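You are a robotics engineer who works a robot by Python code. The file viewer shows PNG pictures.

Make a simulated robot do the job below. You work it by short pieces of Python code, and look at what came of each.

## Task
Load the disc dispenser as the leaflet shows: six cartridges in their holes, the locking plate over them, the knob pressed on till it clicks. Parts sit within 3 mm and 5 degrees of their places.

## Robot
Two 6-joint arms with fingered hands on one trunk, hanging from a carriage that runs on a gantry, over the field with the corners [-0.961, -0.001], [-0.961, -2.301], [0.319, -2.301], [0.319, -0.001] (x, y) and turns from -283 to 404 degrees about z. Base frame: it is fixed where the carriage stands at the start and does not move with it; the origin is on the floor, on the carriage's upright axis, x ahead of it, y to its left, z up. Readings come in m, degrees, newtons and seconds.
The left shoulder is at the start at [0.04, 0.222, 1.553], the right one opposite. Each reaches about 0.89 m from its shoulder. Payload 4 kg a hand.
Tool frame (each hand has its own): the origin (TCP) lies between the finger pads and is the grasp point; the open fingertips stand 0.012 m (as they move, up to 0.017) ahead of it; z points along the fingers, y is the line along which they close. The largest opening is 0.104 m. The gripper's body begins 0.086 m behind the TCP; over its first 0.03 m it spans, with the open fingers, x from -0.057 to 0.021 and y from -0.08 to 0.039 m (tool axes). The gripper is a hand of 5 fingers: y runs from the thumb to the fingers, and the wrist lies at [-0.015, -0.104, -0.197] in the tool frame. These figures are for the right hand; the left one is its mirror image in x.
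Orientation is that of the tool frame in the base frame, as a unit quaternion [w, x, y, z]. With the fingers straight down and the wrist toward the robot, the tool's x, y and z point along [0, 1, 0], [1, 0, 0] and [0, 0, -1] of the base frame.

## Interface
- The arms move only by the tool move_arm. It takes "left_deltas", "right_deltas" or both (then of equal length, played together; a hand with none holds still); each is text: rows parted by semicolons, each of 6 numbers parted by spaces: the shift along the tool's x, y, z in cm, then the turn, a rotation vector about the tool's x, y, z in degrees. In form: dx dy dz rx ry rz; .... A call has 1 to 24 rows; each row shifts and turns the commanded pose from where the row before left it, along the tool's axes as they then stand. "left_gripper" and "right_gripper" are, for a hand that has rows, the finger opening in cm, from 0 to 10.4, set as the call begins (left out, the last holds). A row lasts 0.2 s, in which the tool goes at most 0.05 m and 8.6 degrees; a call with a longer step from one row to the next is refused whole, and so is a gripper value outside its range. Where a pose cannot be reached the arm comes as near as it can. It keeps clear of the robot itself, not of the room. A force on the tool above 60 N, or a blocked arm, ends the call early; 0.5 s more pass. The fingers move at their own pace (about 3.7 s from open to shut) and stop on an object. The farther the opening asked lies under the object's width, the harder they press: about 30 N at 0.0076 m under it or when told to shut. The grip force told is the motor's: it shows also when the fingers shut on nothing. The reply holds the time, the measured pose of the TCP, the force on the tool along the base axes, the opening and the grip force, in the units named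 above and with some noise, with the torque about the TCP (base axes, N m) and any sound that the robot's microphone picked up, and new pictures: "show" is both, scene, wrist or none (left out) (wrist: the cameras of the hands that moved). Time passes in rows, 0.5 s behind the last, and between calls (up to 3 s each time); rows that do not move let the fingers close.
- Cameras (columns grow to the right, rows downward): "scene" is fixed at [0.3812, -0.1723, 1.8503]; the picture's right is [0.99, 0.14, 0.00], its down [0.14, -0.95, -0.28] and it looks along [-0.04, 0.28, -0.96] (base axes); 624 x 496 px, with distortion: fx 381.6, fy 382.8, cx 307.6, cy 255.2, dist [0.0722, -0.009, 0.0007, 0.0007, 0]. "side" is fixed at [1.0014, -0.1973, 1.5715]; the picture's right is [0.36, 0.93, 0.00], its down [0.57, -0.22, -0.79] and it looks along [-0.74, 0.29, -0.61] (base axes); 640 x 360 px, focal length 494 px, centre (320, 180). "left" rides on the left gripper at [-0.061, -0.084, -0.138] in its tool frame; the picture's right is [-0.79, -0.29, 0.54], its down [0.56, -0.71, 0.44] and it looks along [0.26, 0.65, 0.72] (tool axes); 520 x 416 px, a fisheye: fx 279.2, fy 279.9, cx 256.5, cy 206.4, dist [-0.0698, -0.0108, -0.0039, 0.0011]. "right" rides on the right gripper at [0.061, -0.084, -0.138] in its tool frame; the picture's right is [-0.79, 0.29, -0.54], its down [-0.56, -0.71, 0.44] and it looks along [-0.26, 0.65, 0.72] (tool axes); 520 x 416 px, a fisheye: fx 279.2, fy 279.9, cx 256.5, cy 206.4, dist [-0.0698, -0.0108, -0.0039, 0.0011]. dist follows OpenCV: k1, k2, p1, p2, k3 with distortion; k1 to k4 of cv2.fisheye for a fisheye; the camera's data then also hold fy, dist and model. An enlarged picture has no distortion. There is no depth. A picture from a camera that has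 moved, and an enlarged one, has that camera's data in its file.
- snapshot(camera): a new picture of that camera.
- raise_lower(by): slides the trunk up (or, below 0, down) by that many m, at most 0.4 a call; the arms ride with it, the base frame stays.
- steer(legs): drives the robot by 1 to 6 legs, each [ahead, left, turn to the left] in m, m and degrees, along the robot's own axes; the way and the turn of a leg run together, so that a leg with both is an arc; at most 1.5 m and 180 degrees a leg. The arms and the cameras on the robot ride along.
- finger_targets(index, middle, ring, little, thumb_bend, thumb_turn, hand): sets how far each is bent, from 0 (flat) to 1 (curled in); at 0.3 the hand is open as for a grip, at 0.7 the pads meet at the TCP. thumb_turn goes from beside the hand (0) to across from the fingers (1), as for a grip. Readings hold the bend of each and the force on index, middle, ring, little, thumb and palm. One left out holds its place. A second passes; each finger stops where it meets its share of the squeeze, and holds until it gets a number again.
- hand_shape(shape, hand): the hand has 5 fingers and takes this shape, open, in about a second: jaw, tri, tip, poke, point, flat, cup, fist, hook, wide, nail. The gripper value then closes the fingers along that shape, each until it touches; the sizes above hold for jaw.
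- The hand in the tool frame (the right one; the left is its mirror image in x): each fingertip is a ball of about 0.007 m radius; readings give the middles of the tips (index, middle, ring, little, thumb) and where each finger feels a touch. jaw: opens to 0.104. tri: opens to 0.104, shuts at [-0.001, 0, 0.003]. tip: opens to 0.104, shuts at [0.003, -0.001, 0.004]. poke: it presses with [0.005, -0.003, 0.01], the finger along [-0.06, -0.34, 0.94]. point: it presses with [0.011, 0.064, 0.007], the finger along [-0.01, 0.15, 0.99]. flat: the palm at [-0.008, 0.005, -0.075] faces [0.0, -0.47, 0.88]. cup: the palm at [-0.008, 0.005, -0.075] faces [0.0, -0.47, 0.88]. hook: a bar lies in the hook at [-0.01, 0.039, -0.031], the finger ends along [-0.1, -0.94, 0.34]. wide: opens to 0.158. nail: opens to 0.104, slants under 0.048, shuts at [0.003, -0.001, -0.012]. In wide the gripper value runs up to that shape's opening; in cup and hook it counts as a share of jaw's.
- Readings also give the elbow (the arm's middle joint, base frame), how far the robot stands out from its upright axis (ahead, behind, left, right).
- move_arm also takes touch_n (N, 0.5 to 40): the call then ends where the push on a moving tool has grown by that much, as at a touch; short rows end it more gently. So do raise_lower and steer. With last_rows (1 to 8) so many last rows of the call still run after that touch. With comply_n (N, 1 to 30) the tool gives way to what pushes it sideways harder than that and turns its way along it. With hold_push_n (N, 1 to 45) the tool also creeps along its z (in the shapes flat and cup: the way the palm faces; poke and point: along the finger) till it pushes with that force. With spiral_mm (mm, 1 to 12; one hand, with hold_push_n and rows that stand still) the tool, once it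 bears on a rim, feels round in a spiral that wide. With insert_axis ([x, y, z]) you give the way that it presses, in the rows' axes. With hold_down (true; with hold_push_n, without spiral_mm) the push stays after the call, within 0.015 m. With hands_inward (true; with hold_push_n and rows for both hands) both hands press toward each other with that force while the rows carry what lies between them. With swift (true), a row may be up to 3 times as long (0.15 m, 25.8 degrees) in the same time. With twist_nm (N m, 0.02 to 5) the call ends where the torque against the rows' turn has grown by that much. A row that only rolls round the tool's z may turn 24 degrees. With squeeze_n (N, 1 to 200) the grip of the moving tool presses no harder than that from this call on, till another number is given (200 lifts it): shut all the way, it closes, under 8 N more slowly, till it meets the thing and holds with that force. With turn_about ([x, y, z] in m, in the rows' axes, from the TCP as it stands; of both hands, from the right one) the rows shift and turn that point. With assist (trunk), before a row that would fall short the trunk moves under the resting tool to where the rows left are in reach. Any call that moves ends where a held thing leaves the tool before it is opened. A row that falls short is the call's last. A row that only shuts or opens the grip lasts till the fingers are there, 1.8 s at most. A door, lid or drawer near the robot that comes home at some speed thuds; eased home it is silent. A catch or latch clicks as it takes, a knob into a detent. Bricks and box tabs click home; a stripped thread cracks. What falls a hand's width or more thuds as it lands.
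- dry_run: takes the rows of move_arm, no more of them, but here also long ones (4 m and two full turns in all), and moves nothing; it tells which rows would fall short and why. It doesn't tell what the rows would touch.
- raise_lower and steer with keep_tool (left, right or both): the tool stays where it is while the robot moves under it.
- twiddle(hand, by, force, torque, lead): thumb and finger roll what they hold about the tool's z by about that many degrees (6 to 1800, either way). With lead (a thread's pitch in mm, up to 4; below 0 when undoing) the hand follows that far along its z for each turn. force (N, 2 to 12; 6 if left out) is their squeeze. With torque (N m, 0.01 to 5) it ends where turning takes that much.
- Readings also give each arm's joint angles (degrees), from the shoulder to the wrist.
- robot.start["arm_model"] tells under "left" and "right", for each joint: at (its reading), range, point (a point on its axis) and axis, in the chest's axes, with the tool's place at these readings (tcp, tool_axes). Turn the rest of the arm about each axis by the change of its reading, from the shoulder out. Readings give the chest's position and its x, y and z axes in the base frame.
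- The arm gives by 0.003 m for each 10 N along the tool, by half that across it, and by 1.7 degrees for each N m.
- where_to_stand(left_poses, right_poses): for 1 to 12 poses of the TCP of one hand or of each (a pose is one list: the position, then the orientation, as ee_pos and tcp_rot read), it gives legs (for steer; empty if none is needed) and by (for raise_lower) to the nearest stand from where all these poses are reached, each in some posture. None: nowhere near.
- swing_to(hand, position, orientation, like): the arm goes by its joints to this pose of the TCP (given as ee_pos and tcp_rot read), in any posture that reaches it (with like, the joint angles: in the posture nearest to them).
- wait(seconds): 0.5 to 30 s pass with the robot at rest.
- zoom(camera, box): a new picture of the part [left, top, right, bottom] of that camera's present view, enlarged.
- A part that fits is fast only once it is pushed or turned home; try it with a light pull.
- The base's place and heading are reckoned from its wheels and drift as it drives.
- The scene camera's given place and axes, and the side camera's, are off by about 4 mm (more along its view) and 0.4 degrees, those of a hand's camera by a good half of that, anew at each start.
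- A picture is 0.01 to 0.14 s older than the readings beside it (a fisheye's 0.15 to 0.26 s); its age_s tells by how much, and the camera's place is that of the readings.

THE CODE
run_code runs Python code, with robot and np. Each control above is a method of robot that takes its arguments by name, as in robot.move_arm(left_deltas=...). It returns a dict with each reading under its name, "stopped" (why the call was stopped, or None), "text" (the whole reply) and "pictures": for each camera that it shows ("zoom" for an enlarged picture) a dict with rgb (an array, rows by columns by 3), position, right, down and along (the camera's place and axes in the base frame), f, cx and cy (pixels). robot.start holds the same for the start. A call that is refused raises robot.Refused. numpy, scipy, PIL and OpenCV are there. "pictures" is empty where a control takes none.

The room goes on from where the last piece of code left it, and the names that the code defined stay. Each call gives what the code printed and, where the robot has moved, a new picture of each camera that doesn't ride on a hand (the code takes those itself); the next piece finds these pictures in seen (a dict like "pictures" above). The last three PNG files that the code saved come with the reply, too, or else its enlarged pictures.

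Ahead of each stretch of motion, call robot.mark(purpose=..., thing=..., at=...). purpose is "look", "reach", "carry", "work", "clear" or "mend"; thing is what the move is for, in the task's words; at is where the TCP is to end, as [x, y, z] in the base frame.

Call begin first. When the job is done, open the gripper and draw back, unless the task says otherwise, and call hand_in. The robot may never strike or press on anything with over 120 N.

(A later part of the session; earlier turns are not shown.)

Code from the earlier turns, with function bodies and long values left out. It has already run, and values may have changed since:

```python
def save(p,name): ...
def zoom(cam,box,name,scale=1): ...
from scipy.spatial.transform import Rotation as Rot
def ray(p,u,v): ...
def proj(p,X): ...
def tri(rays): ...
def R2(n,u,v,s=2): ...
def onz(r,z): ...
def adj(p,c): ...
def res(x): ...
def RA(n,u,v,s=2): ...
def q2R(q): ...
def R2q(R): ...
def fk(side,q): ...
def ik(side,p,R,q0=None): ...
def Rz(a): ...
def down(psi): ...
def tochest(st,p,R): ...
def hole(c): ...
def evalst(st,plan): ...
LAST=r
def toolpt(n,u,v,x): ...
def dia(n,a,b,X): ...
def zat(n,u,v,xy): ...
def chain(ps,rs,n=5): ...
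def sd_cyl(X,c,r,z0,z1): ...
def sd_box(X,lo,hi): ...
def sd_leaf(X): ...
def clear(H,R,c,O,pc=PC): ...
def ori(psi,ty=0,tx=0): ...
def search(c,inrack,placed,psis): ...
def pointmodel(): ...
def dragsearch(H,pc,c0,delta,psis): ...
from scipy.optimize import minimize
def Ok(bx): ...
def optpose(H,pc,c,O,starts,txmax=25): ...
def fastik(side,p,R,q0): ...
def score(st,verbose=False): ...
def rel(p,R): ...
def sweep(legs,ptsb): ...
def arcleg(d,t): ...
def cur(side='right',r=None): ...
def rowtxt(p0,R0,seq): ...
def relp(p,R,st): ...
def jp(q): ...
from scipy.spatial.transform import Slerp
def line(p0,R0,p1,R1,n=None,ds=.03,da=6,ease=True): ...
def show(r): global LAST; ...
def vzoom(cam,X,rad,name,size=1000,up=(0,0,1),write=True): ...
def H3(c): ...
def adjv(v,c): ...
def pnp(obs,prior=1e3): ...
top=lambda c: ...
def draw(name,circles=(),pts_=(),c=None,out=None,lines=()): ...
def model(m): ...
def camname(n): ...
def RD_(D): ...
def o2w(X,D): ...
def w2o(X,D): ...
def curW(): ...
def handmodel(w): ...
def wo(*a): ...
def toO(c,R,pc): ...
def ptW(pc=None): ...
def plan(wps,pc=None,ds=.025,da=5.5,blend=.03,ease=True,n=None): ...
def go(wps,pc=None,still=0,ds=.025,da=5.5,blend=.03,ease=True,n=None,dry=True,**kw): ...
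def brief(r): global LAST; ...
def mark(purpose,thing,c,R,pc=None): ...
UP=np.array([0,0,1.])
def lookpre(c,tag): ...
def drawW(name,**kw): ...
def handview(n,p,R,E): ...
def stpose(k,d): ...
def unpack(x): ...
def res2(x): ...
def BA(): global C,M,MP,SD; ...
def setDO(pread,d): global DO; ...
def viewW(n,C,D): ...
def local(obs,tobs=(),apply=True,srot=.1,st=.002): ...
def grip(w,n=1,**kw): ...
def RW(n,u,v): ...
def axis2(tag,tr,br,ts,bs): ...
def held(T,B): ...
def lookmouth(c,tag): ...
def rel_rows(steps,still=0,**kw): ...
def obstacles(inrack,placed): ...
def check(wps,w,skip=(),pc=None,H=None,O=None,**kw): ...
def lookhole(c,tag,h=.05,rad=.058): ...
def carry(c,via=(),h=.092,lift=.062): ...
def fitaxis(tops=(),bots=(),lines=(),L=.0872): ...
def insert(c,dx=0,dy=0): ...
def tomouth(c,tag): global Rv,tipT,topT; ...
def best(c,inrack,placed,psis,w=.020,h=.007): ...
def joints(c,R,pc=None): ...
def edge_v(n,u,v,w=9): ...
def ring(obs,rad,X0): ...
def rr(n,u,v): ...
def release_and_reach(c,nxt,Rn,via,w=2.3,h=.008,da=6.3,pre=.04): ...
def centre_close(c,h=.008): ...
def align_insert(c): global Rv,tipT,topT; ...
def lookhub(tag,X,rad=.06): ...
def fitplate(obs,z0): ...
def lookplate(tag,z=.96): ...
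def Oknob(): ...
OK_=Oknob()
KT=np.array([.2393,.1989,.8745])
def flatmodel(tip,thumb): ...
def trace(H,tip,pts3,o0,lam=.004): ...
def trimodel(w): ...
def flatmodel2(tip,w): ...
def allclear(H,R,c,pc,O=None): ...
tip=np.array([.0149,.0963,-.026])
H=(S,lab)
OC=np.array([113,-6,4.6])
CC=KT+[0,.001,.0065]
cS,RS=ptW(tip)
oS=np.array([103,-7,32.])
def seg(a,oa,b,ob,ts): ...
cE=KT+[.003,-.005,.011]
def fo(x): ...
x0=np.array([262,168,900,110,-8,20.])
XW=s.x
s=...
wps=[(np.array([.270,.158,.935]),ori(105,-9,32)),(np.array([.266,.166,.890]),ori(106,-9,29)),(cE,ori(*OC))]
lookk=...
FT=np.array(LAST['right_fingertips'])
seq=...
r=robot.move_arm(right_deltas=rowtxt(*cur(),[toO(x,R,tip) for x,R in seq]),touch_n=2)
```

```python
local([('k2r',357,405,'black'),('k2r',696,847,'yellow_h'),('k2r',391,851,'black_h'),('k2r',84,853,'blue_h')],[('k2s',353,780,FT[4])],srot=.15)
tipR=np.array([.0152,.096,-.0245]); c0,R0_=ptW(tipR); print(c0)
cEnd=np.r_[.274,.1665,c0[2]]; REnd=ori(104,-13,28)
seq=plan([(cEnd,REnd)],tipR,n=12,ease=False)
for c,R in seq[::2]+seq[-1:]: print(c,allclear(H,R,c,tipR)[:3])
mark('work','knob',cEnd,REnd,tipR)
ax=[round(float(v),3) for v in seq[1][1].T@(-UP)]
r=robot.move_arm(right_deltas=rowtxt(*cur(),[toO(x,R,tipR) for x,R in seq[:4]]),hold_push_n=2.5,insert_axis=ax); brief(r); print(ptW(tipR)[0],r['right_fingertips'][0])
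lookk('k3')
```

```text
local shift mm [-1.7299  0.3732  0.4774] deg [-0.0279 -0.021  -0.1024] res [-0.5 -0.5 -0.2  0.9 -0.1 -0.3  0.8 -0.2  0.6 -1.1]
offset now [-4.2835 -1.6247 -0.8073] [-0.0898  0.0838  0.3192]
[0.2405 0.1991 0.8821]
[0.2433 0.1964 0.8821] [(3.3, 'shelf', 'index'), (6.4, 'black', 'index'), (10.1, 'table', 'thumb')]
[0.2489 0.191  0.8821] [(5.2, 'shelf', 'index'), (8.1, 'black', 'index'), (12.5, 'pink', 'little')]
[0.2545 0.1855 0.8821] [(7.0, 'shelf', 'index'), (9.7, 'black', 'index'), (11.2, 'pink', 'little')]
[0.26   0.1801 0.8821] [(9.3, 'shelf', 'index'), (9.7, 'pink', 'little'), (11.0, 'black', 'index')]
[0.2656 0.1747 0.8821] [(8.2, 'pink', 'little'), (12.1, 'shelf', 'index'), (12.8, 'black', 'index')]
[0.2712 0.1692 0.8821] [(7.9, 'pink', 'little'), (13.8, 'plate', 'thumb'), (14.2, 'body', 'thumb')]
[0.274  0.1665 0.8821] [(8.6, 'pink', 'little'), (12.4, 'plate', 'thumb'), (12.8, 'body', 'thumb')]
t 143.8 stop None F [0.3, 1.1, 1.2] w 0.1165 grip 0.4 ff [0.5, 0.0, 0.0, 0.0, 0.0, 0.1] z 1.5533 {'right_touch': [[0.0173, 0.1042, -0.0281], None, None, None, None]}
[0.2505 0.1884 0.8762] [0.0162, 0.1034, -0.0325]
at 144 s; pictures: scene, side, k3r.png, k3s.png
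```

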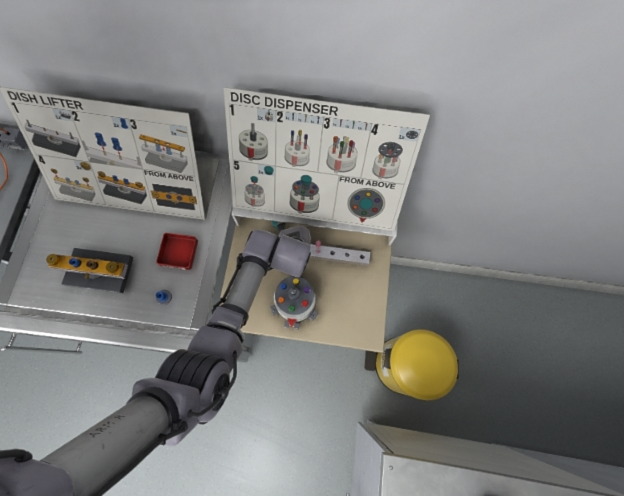

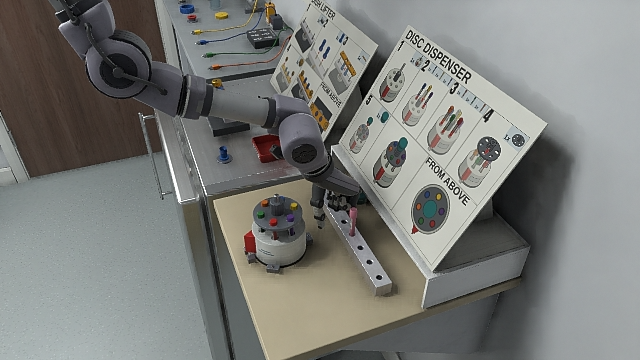

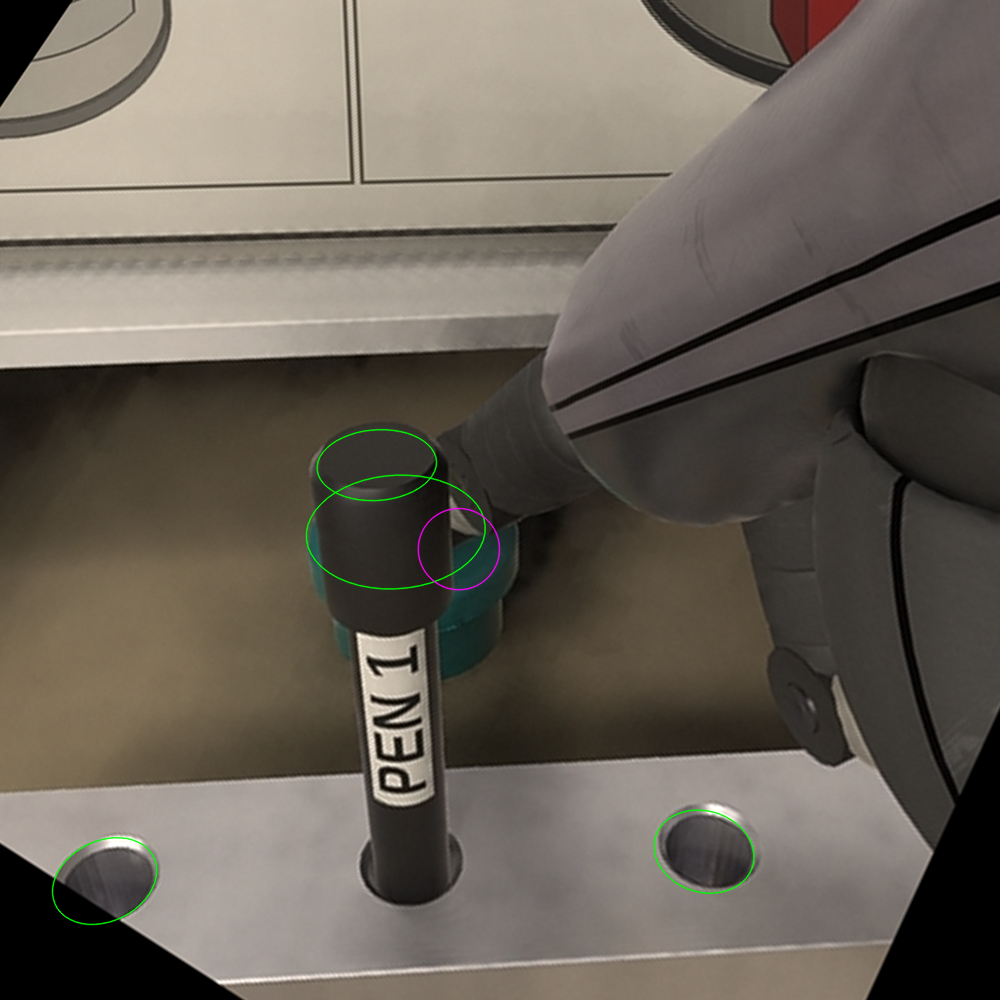

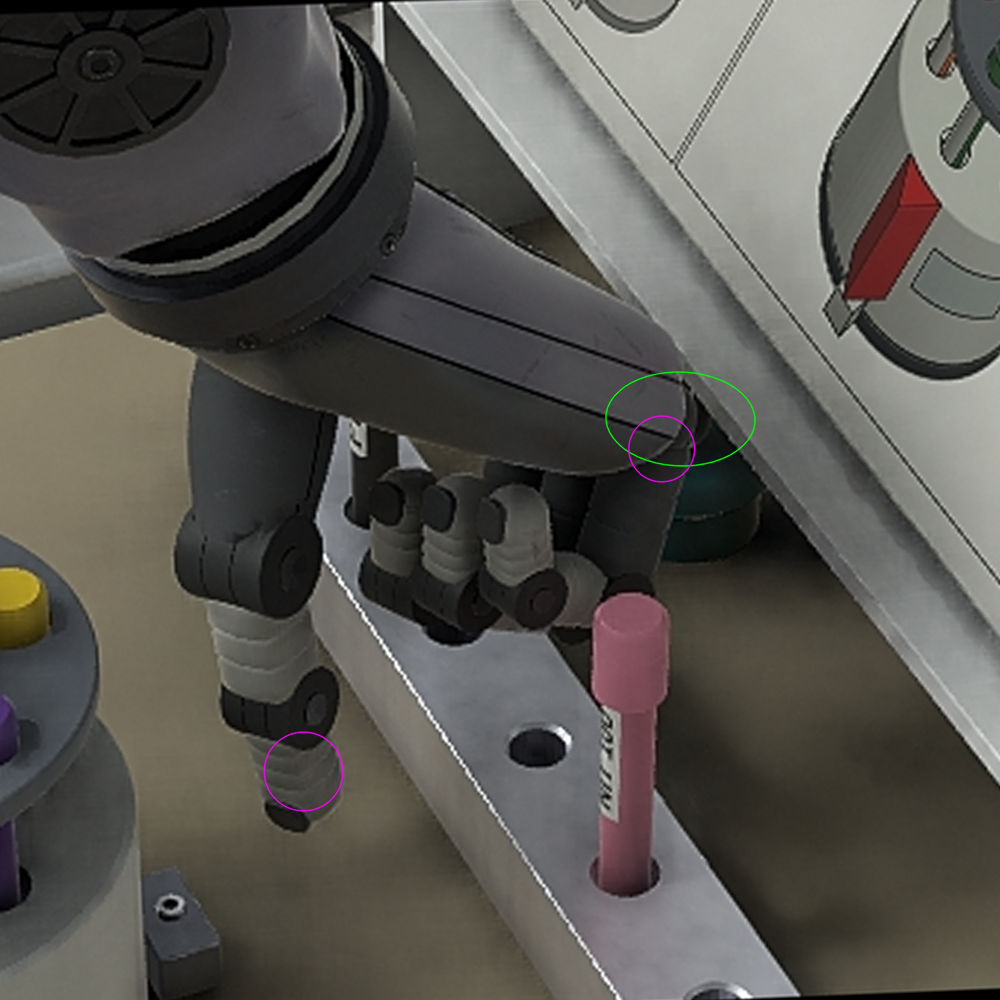

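```python
r=robot.wait(seconds=0.5); brief(r); print(r['right_fingertips'][0],r['right_bend'],r['right_torque'])
lookk('k3')
FT=np.array(LAST['right_fingertips']); p,R=curW(); print(p+R@FT[0])
def Hnow():
    t=np.array(LAST['right_fingertips'][0]); S,lab=flatmodel2(t,.031); m=np.array([.013,.0285,-.080])
    S[np.array(lab)=='index']=np.array(chain([m,m+(t-m)*.5,m+(t-m)*.8,t],[.011,.0105,.009,.007])); return (S,lab),t
H,t=Hnow(); print(allclear(H,R,p+R@t,t))
```

```text
t 144.4 stop None F [-0.7, 0.7, 3.7] w 0.1119 grip 2.0 ff [3.8, 0.0, 0.1, 0.0, 0.0, 0.1] z 1.5534 {'left_mean force': [0.35, -0.21, -0.37], 'right_mean force': [-0.79, 0.67, 2.71], 'right_touch': [[0.0162, 0.0996, -0.0242], None, None, None, None]}
[0.0162, 0.0992, -0.0292] [0.0, 1.0, 1.0, 1.0, 0.59, 1.0] [0.35, 0.19, 0.0]
[0.2462 0.1937 0.8806]
[(5.6, 'shelf', 'index'), (6.3, 'black', 'index'), (13.8, 'pink', 'little'), (17.7, 'table', 'thumb'), (18.5, 'rack', 'middle'), (21.1, 'leaf', 'index'), (24.0, 'body', 'thumb')]
at 144 s; pictures: scene, side, k3r.png, k3s.png
```

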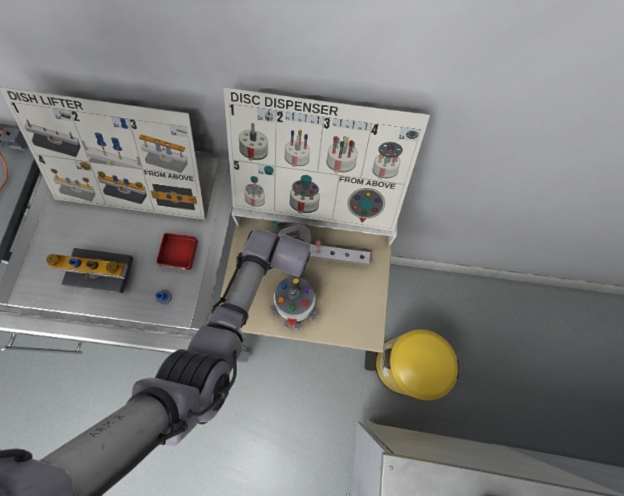

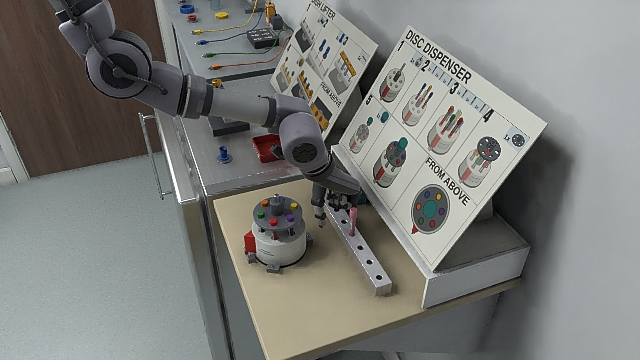

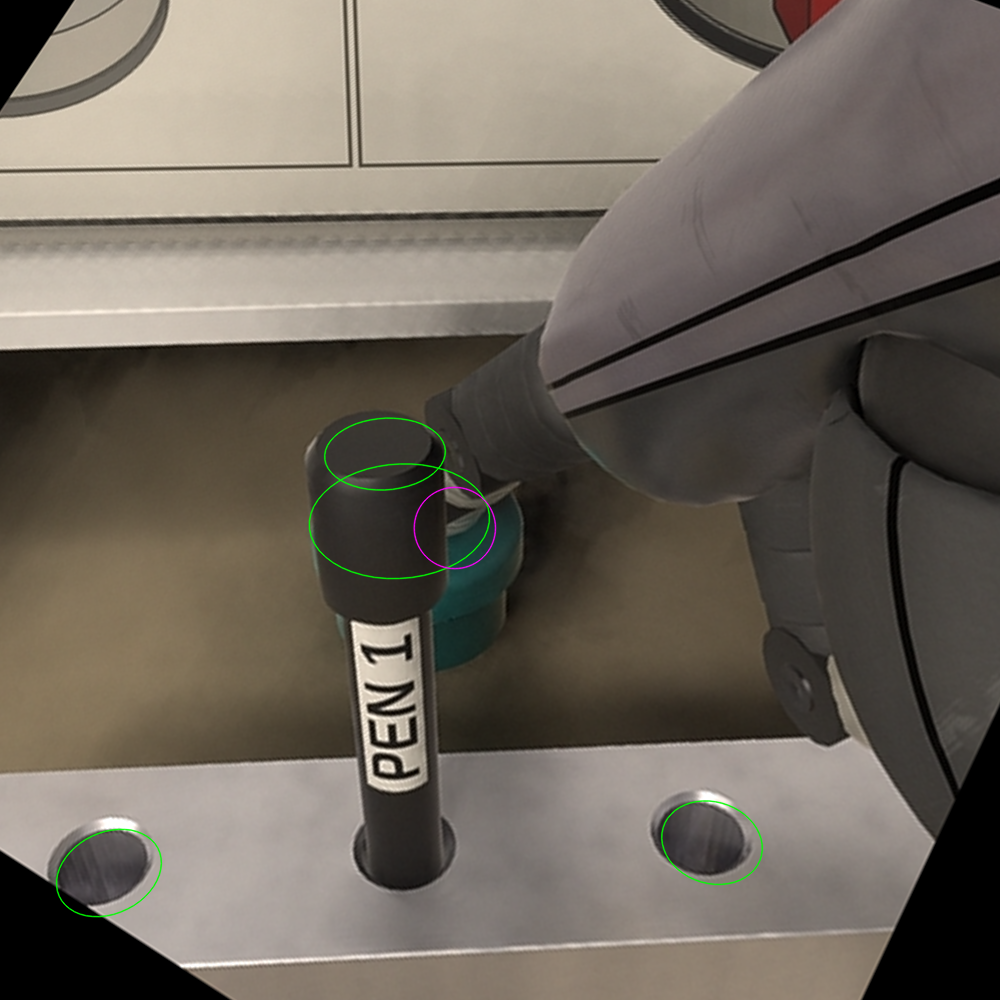

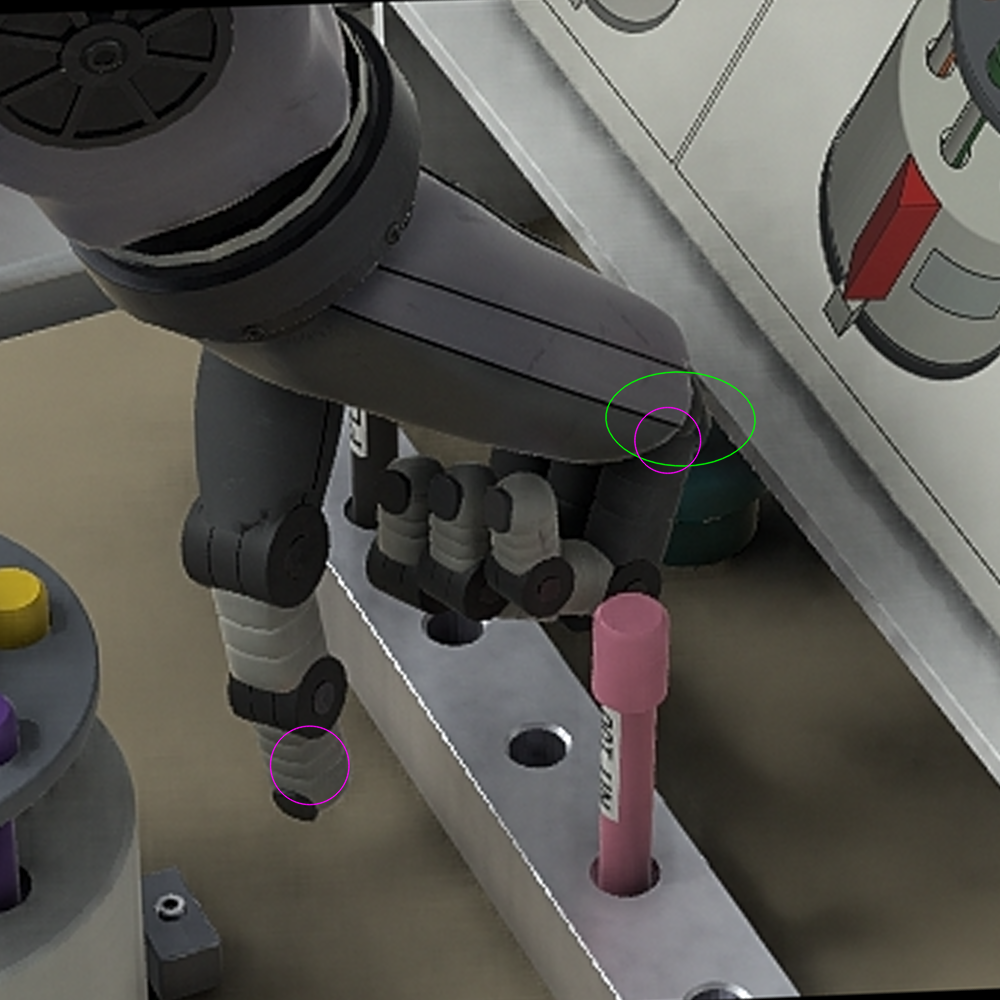

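```python
lookk('k20')
print(list(OK_.keys()))
```

```text
['table', 'rack', 'shelf', 'wallL', 'leaf', 'body', 'spindle', 'hub', 'plate', 'caps', 'black', 'pink', 'nbr', 'leaf2']
at 144 s; pictures: k20r.png, k20s.png
```

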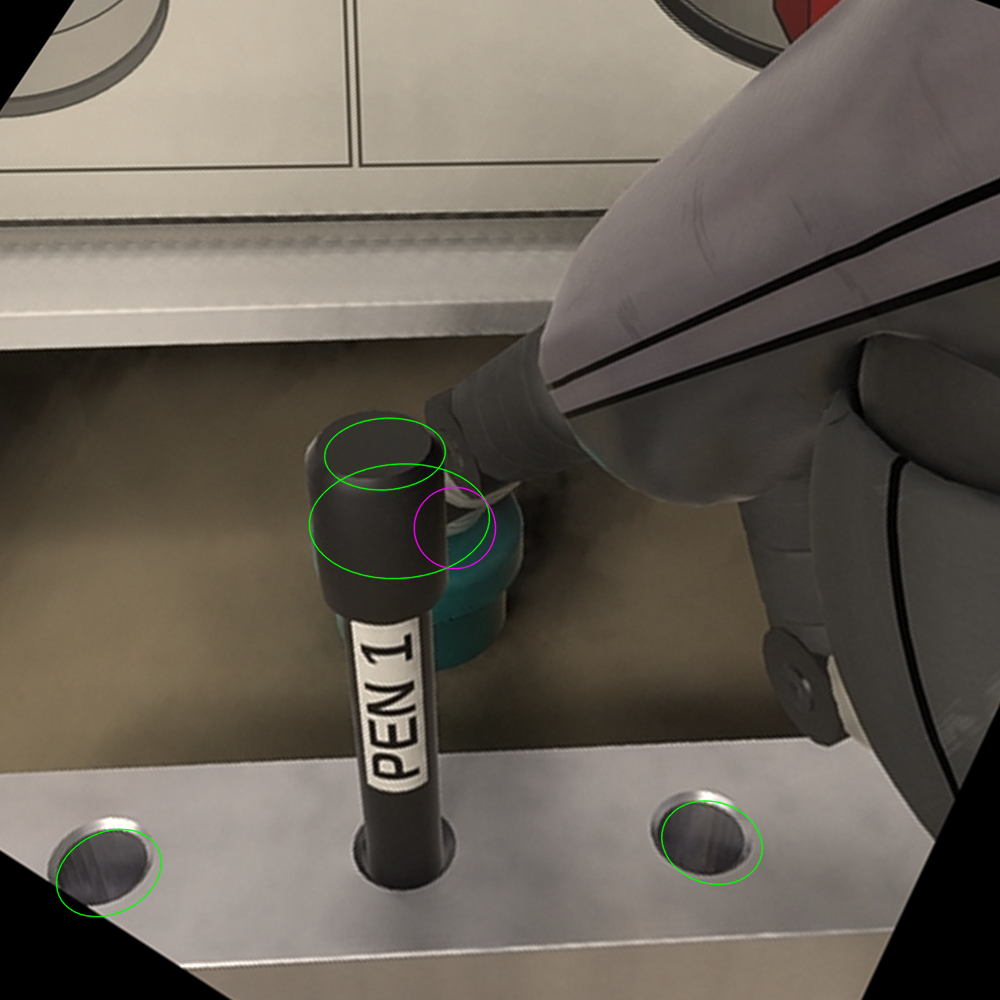

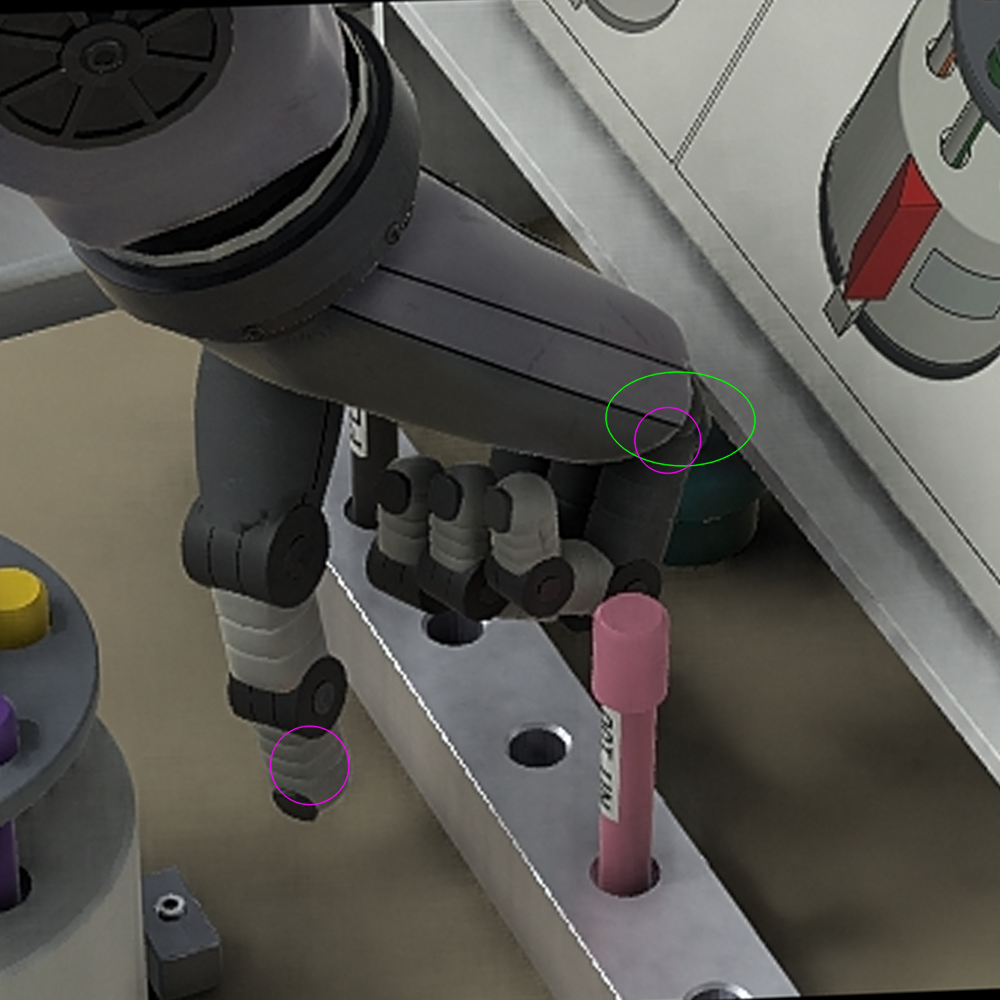

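```python
H,t=Hnow()
c0,R0=ptW(t); print(c0, np.degrees(Rot.from_matrix(R0@ori(110,-8,12.5).T).as_rotvec()))
for tgt in [([.274,.1665],(104,-13,28)),([.274,.1665],(108,-10,20)),([.274,.1665],(110,-8,12.5)),([.280,.1665],(104,-13,28)),([.270,.1665],(104,-13,28))]:
    wp=[(np.r_[tgt[0],c0[2]],ori(*tgt[1]))]
    print(tgt); check(wp,0,pc=t,H=H,O=OK_); print('   ',allclear(H,wp[0][1],wp[0][0],t))
```

```text
[0.2462 0.1937 0.8806] [0.5413 0.3574 0.4978]
([0.274, 0.1665], (104, -13, 28))
min clearance 4.7 mm at 50/60 ('pink', np.str_('little')) end 4.9
    [(4.9, 'pink', 'little'), (8.0, 'plate', 'thumb'), (8.1, 'body', 'thumb'), (15.0, 'caps', 'thumb'), (15.6, 'rack', 'index'), (16.8, 'black', 'index'), (19.7, 'shelf', 'index'), (22.6, 'table', 'index')]
([0.274, 0.1665], (108, -10, 20))
min clearance -1.2 mm at 59/60 ('pink', np.str_('little')) end -1.2
    [(-1.2, 'pink', 'little'), (2.4, 'body', 'thumb'), (3.1, 'plate', 'thumb'), (9.5, 'caps', 'thumb'), (14.2, 'rack', 'index'), (22.1, 'black', 'index'), (22.6, 'table', 'index'), (23.5, 'shelf', 'index')]
([0.274, 0.1665], (110, -8, 12.5))
min clearance -4.4 mm at 59/60 ('pink', np.str_('little')) end -4.4
    [(-4.4, 'pink', 'little'), (-3.4, 'plate', 'thumb'), (-3.0, 'body', 'thumb'), (3.6, 'caps', 'thumb'), (12.7, 'rack', 'index'), (19.1, 'table', 'thumb')]
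([0.28, 0.1665], (104, -13, 28))
min clearance -0.0 mm at 50/60 ('pink', np.str_('little')) end 0.4
    [(0.4, 'pink', 'little'), (8.1, 'plate', 'thumb'), (8.7, 'body', 'thumb'), (15.1, 'caps', 'thumb'), (15.6, 'rack', 'index'), (19.7, 'shelf', 'index'), (22.6, 'black', 'index'), (22.6, 'table', 'index')]
([0.27, 0.1665], (104, -13, 28))
min clearance 5.7 mm at 0/60 ('shelf', np.str_('index')) end 8.0
    [(8.0, 'body', 'thumb'), (8.2, 'plate', 'thumb'), (8.4, 'pink', 'little'), (13.0, 'black', 'index'), (15.2, 'caps', 'thumb'), (15.6, 'rack', 'index'), (19.7, 'shelf', 'index'), (22.6, 'table', 'index')]
at 144 s; pictures: none, as the robot has not moved
```

```python
tS=t.copy(); cE=np.r_[.272,.1665,c0[2]]; RE=ori(104,-13,28)
mark('work','knob',cE,RE,tS)
f=.28
Rm=Slerp([0,1],Rot.from_matrix([R0,RE]))(f).as_matrix()
r=go([(c0+(cE-c0)*f,Rm)],pc=tS,n=3,still=2,ease=False)
print(r['right_fingertips'][0],r['right_touch'],r['right_mean force'])
lookk('k21')
```

```text
t 145.6 stop None F [-1.6, 0.0, 4.8] w 0.1103 grip 2.1 ff [4.5, 0.0, 0.1, 0.2, 0.1, 0.0] z 1.5533 {'left_mean force': [-0.3, 0.21, 0.07], 'right_mean force': [-0.52, 0.8, 4.43], 'right_touch': [[0.0165, 0.1004, -0.0233], None, None, None, None]}
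   at [0.2532 0.1858 0.8829] err mm [-0.1 -0.3  2.3] deg [ 0.27  0.04 -0.01]
[0.0156, 0.0975, -0.0265] [[0.0165, 0.1004, -0.0233], None, None, None, None] [-0.52, 0.8, 4.43]
at 146 s; pictures: scene, side, k21r.png, k21s.png
```

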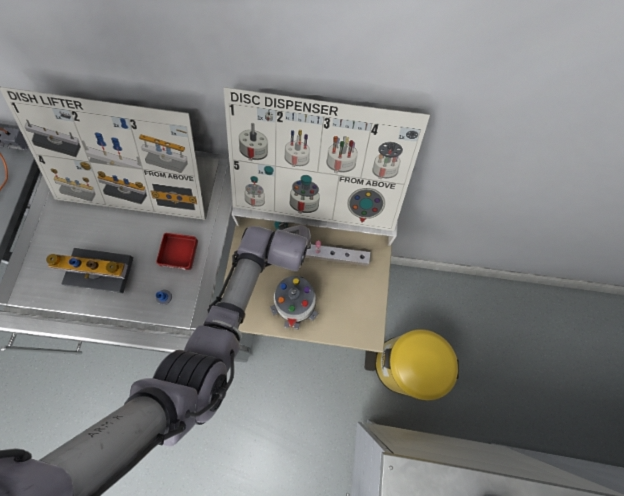

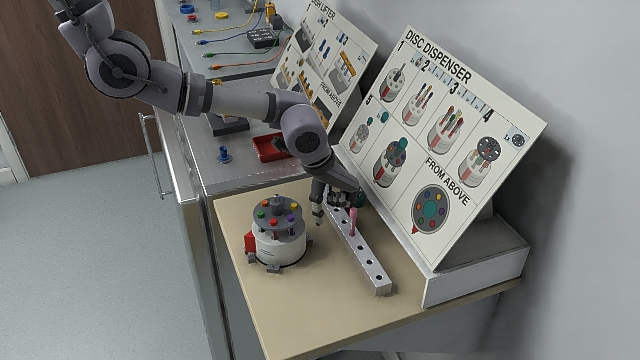

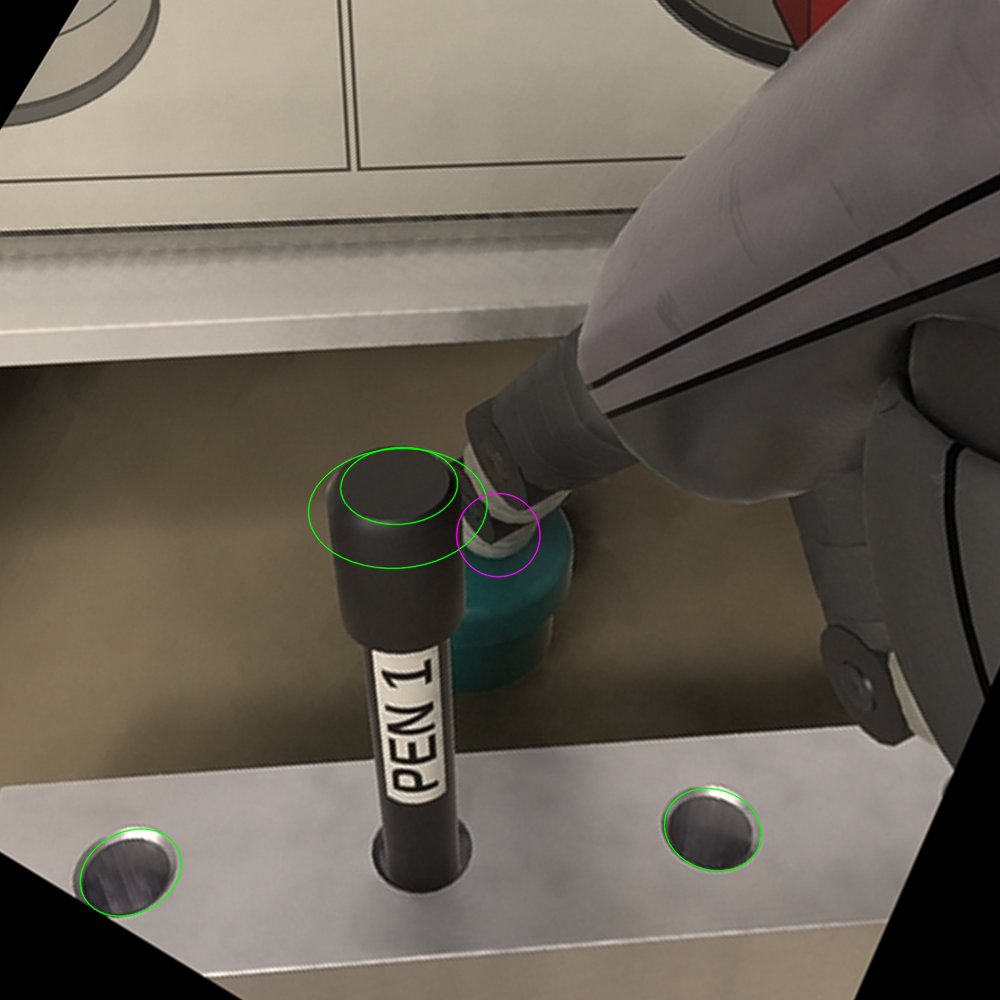

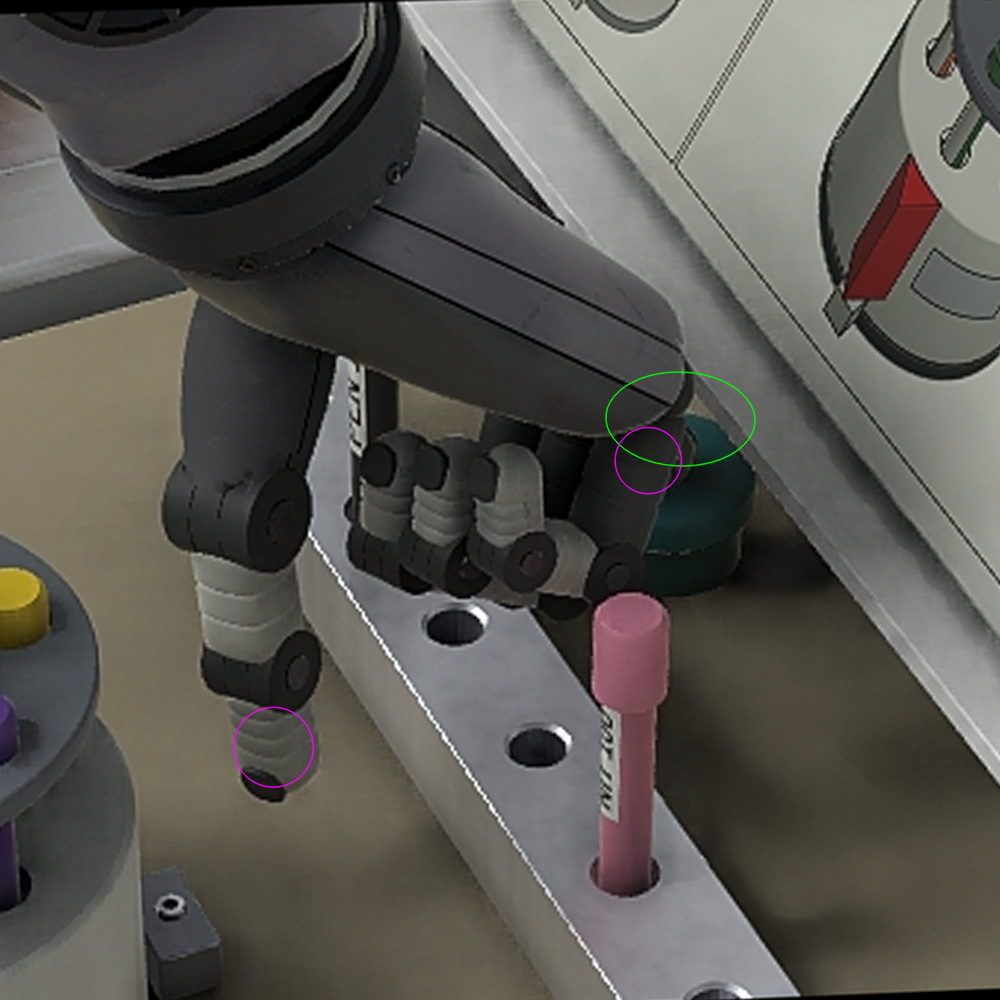

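```python
H,tS=Hnow(); c0,R0=ptW(tS); print(c0)
cE=np.r_[.272,.1665,c0[2]]
wp=[(cE,RE)]
check(wp,0,pc=tS,H=H,O=OK_)
r=go(wp,pc=tS,n=7,still=2,ease=False)
print(r['right_fingertips'][0],r['right_touch'],r['right_mean force'])
lookk('k22')
```

```text
[0.255  0.1839 0.8809]
min clearance 7.9 mm at 44/60 ('pink', np.str_('little')) end 8.3
t 147.9 stop None F [-1.6, 0.1, 5.6] w 0.109 grip 2.8 ff [6.1, 0.1, 0.1, 0.0, 0.1, 0.0] z 1.5533 {'left_mean force': [0.26, -0.1, -0.13], 'right_mean force': [-0.88, 0.85, 6.07], 'right_touch': [[0.016, 0.099, -0.0204], None, None, None, None]}
   at [0.271  0.1682 0.8807] err mm [-1.   1.7 -0.3] deg [0.41 0.36 0.01]
[0.0143, 0.0974, -0.025] [[0.016, 0.099, -0.0204], None, None, None, None] [-0.88, 0.85, 6.07]
at 148 s; pictures: scene, side, k22r.png, k22s.png
```

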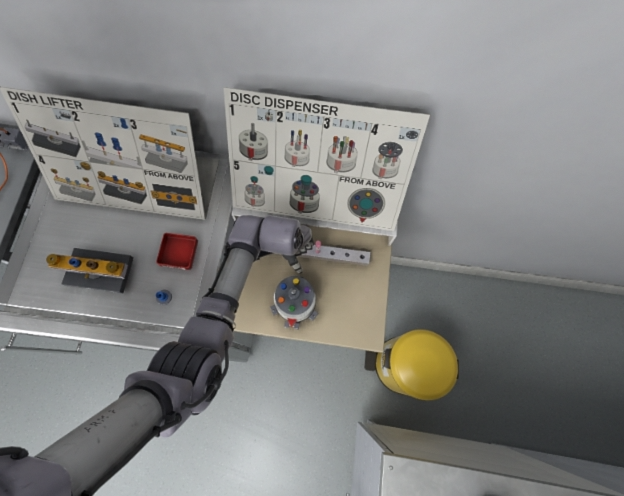

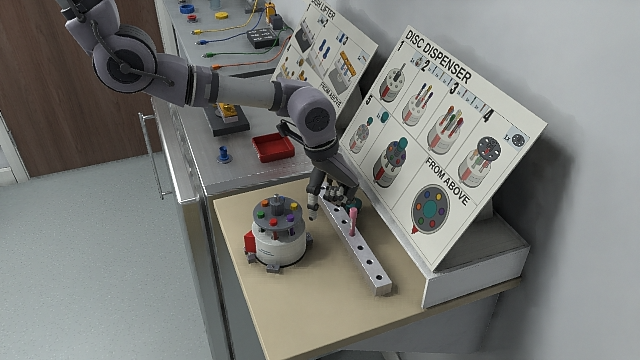

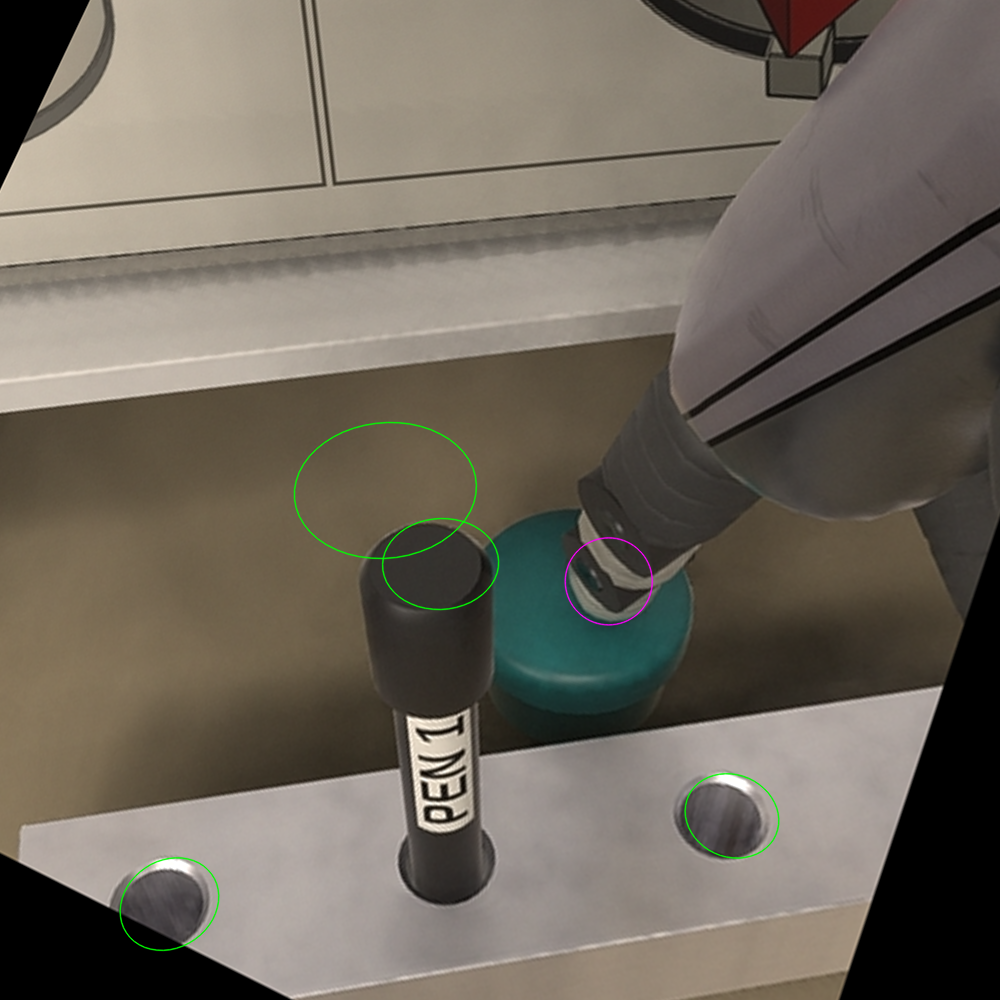

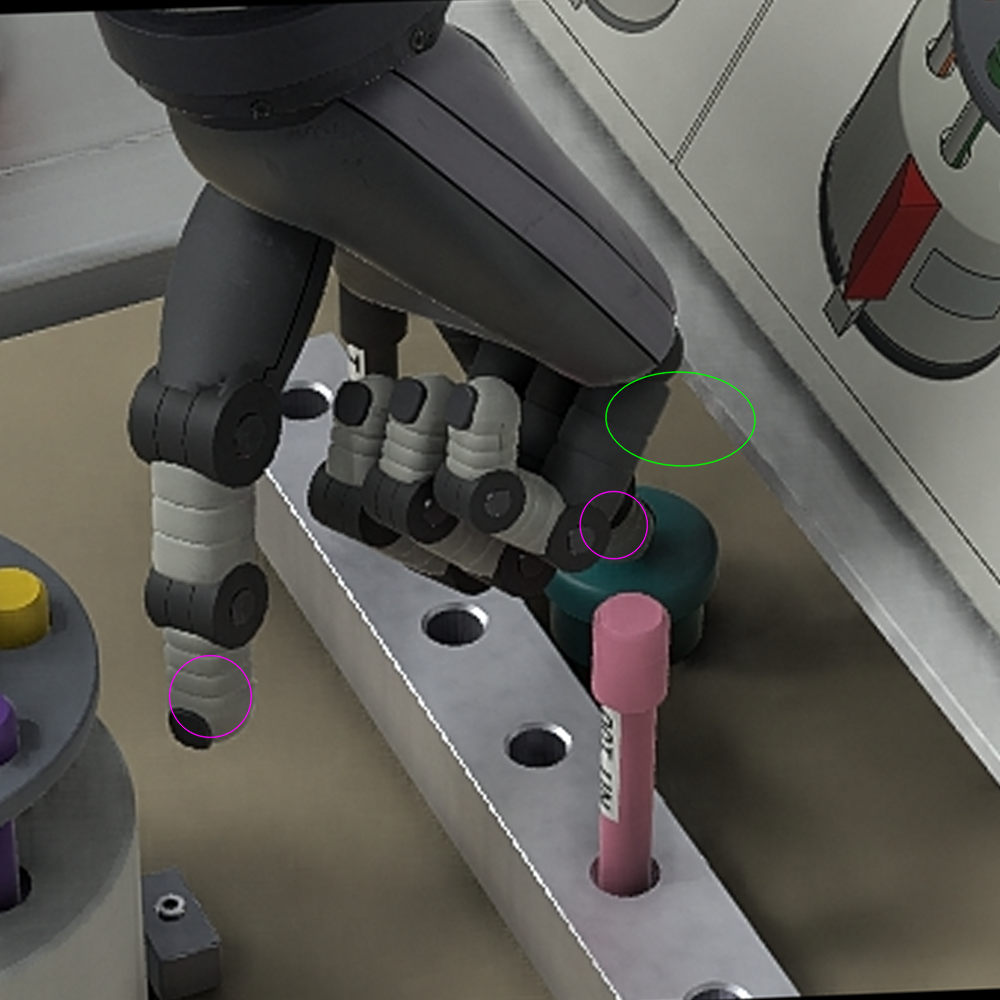

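```python
local([('k22r',160,898,'blue_h'),('k22r',723,816,'yellow_h'),('k22r',432,568,'black')])
print(onz(RW('k22s',634,540),.873), onz(RW('k22r',582,594),.873), tri([RW('k22s',634,540),RW('k22r',582,594)]))
K1=onz(RW('k22r',582,594),.873); K1[2]=.8745
def kc(K): return [(K,.016),(K-[0,0,.002],.018),(K-[0,0,.010],.018),(K-[0,0,.024],.0155)]
drawW('k22r',circles=kc(K1)); drawW('k22s',circles=kc(K1))
```

```text
local shift mm [ 1.1469 -0.5981  1.2744] deg [-0.1032 -0.0994  0.0928] res [ 1.9  2.5 -0.6 -0.3 -0.9 -1.7]
offset now [-2.8729 -2.0473  0.4952] [-0.1933 -0.0154  0.4118]
[0.2698 0.1731 0.873 ] [0.2702 0.1713 0.873 ] (array([0.2702, 0.1724, 0.8728]), [0.8, 0.8])
at 148 s; pictures: k22r.png, k22s.png
```

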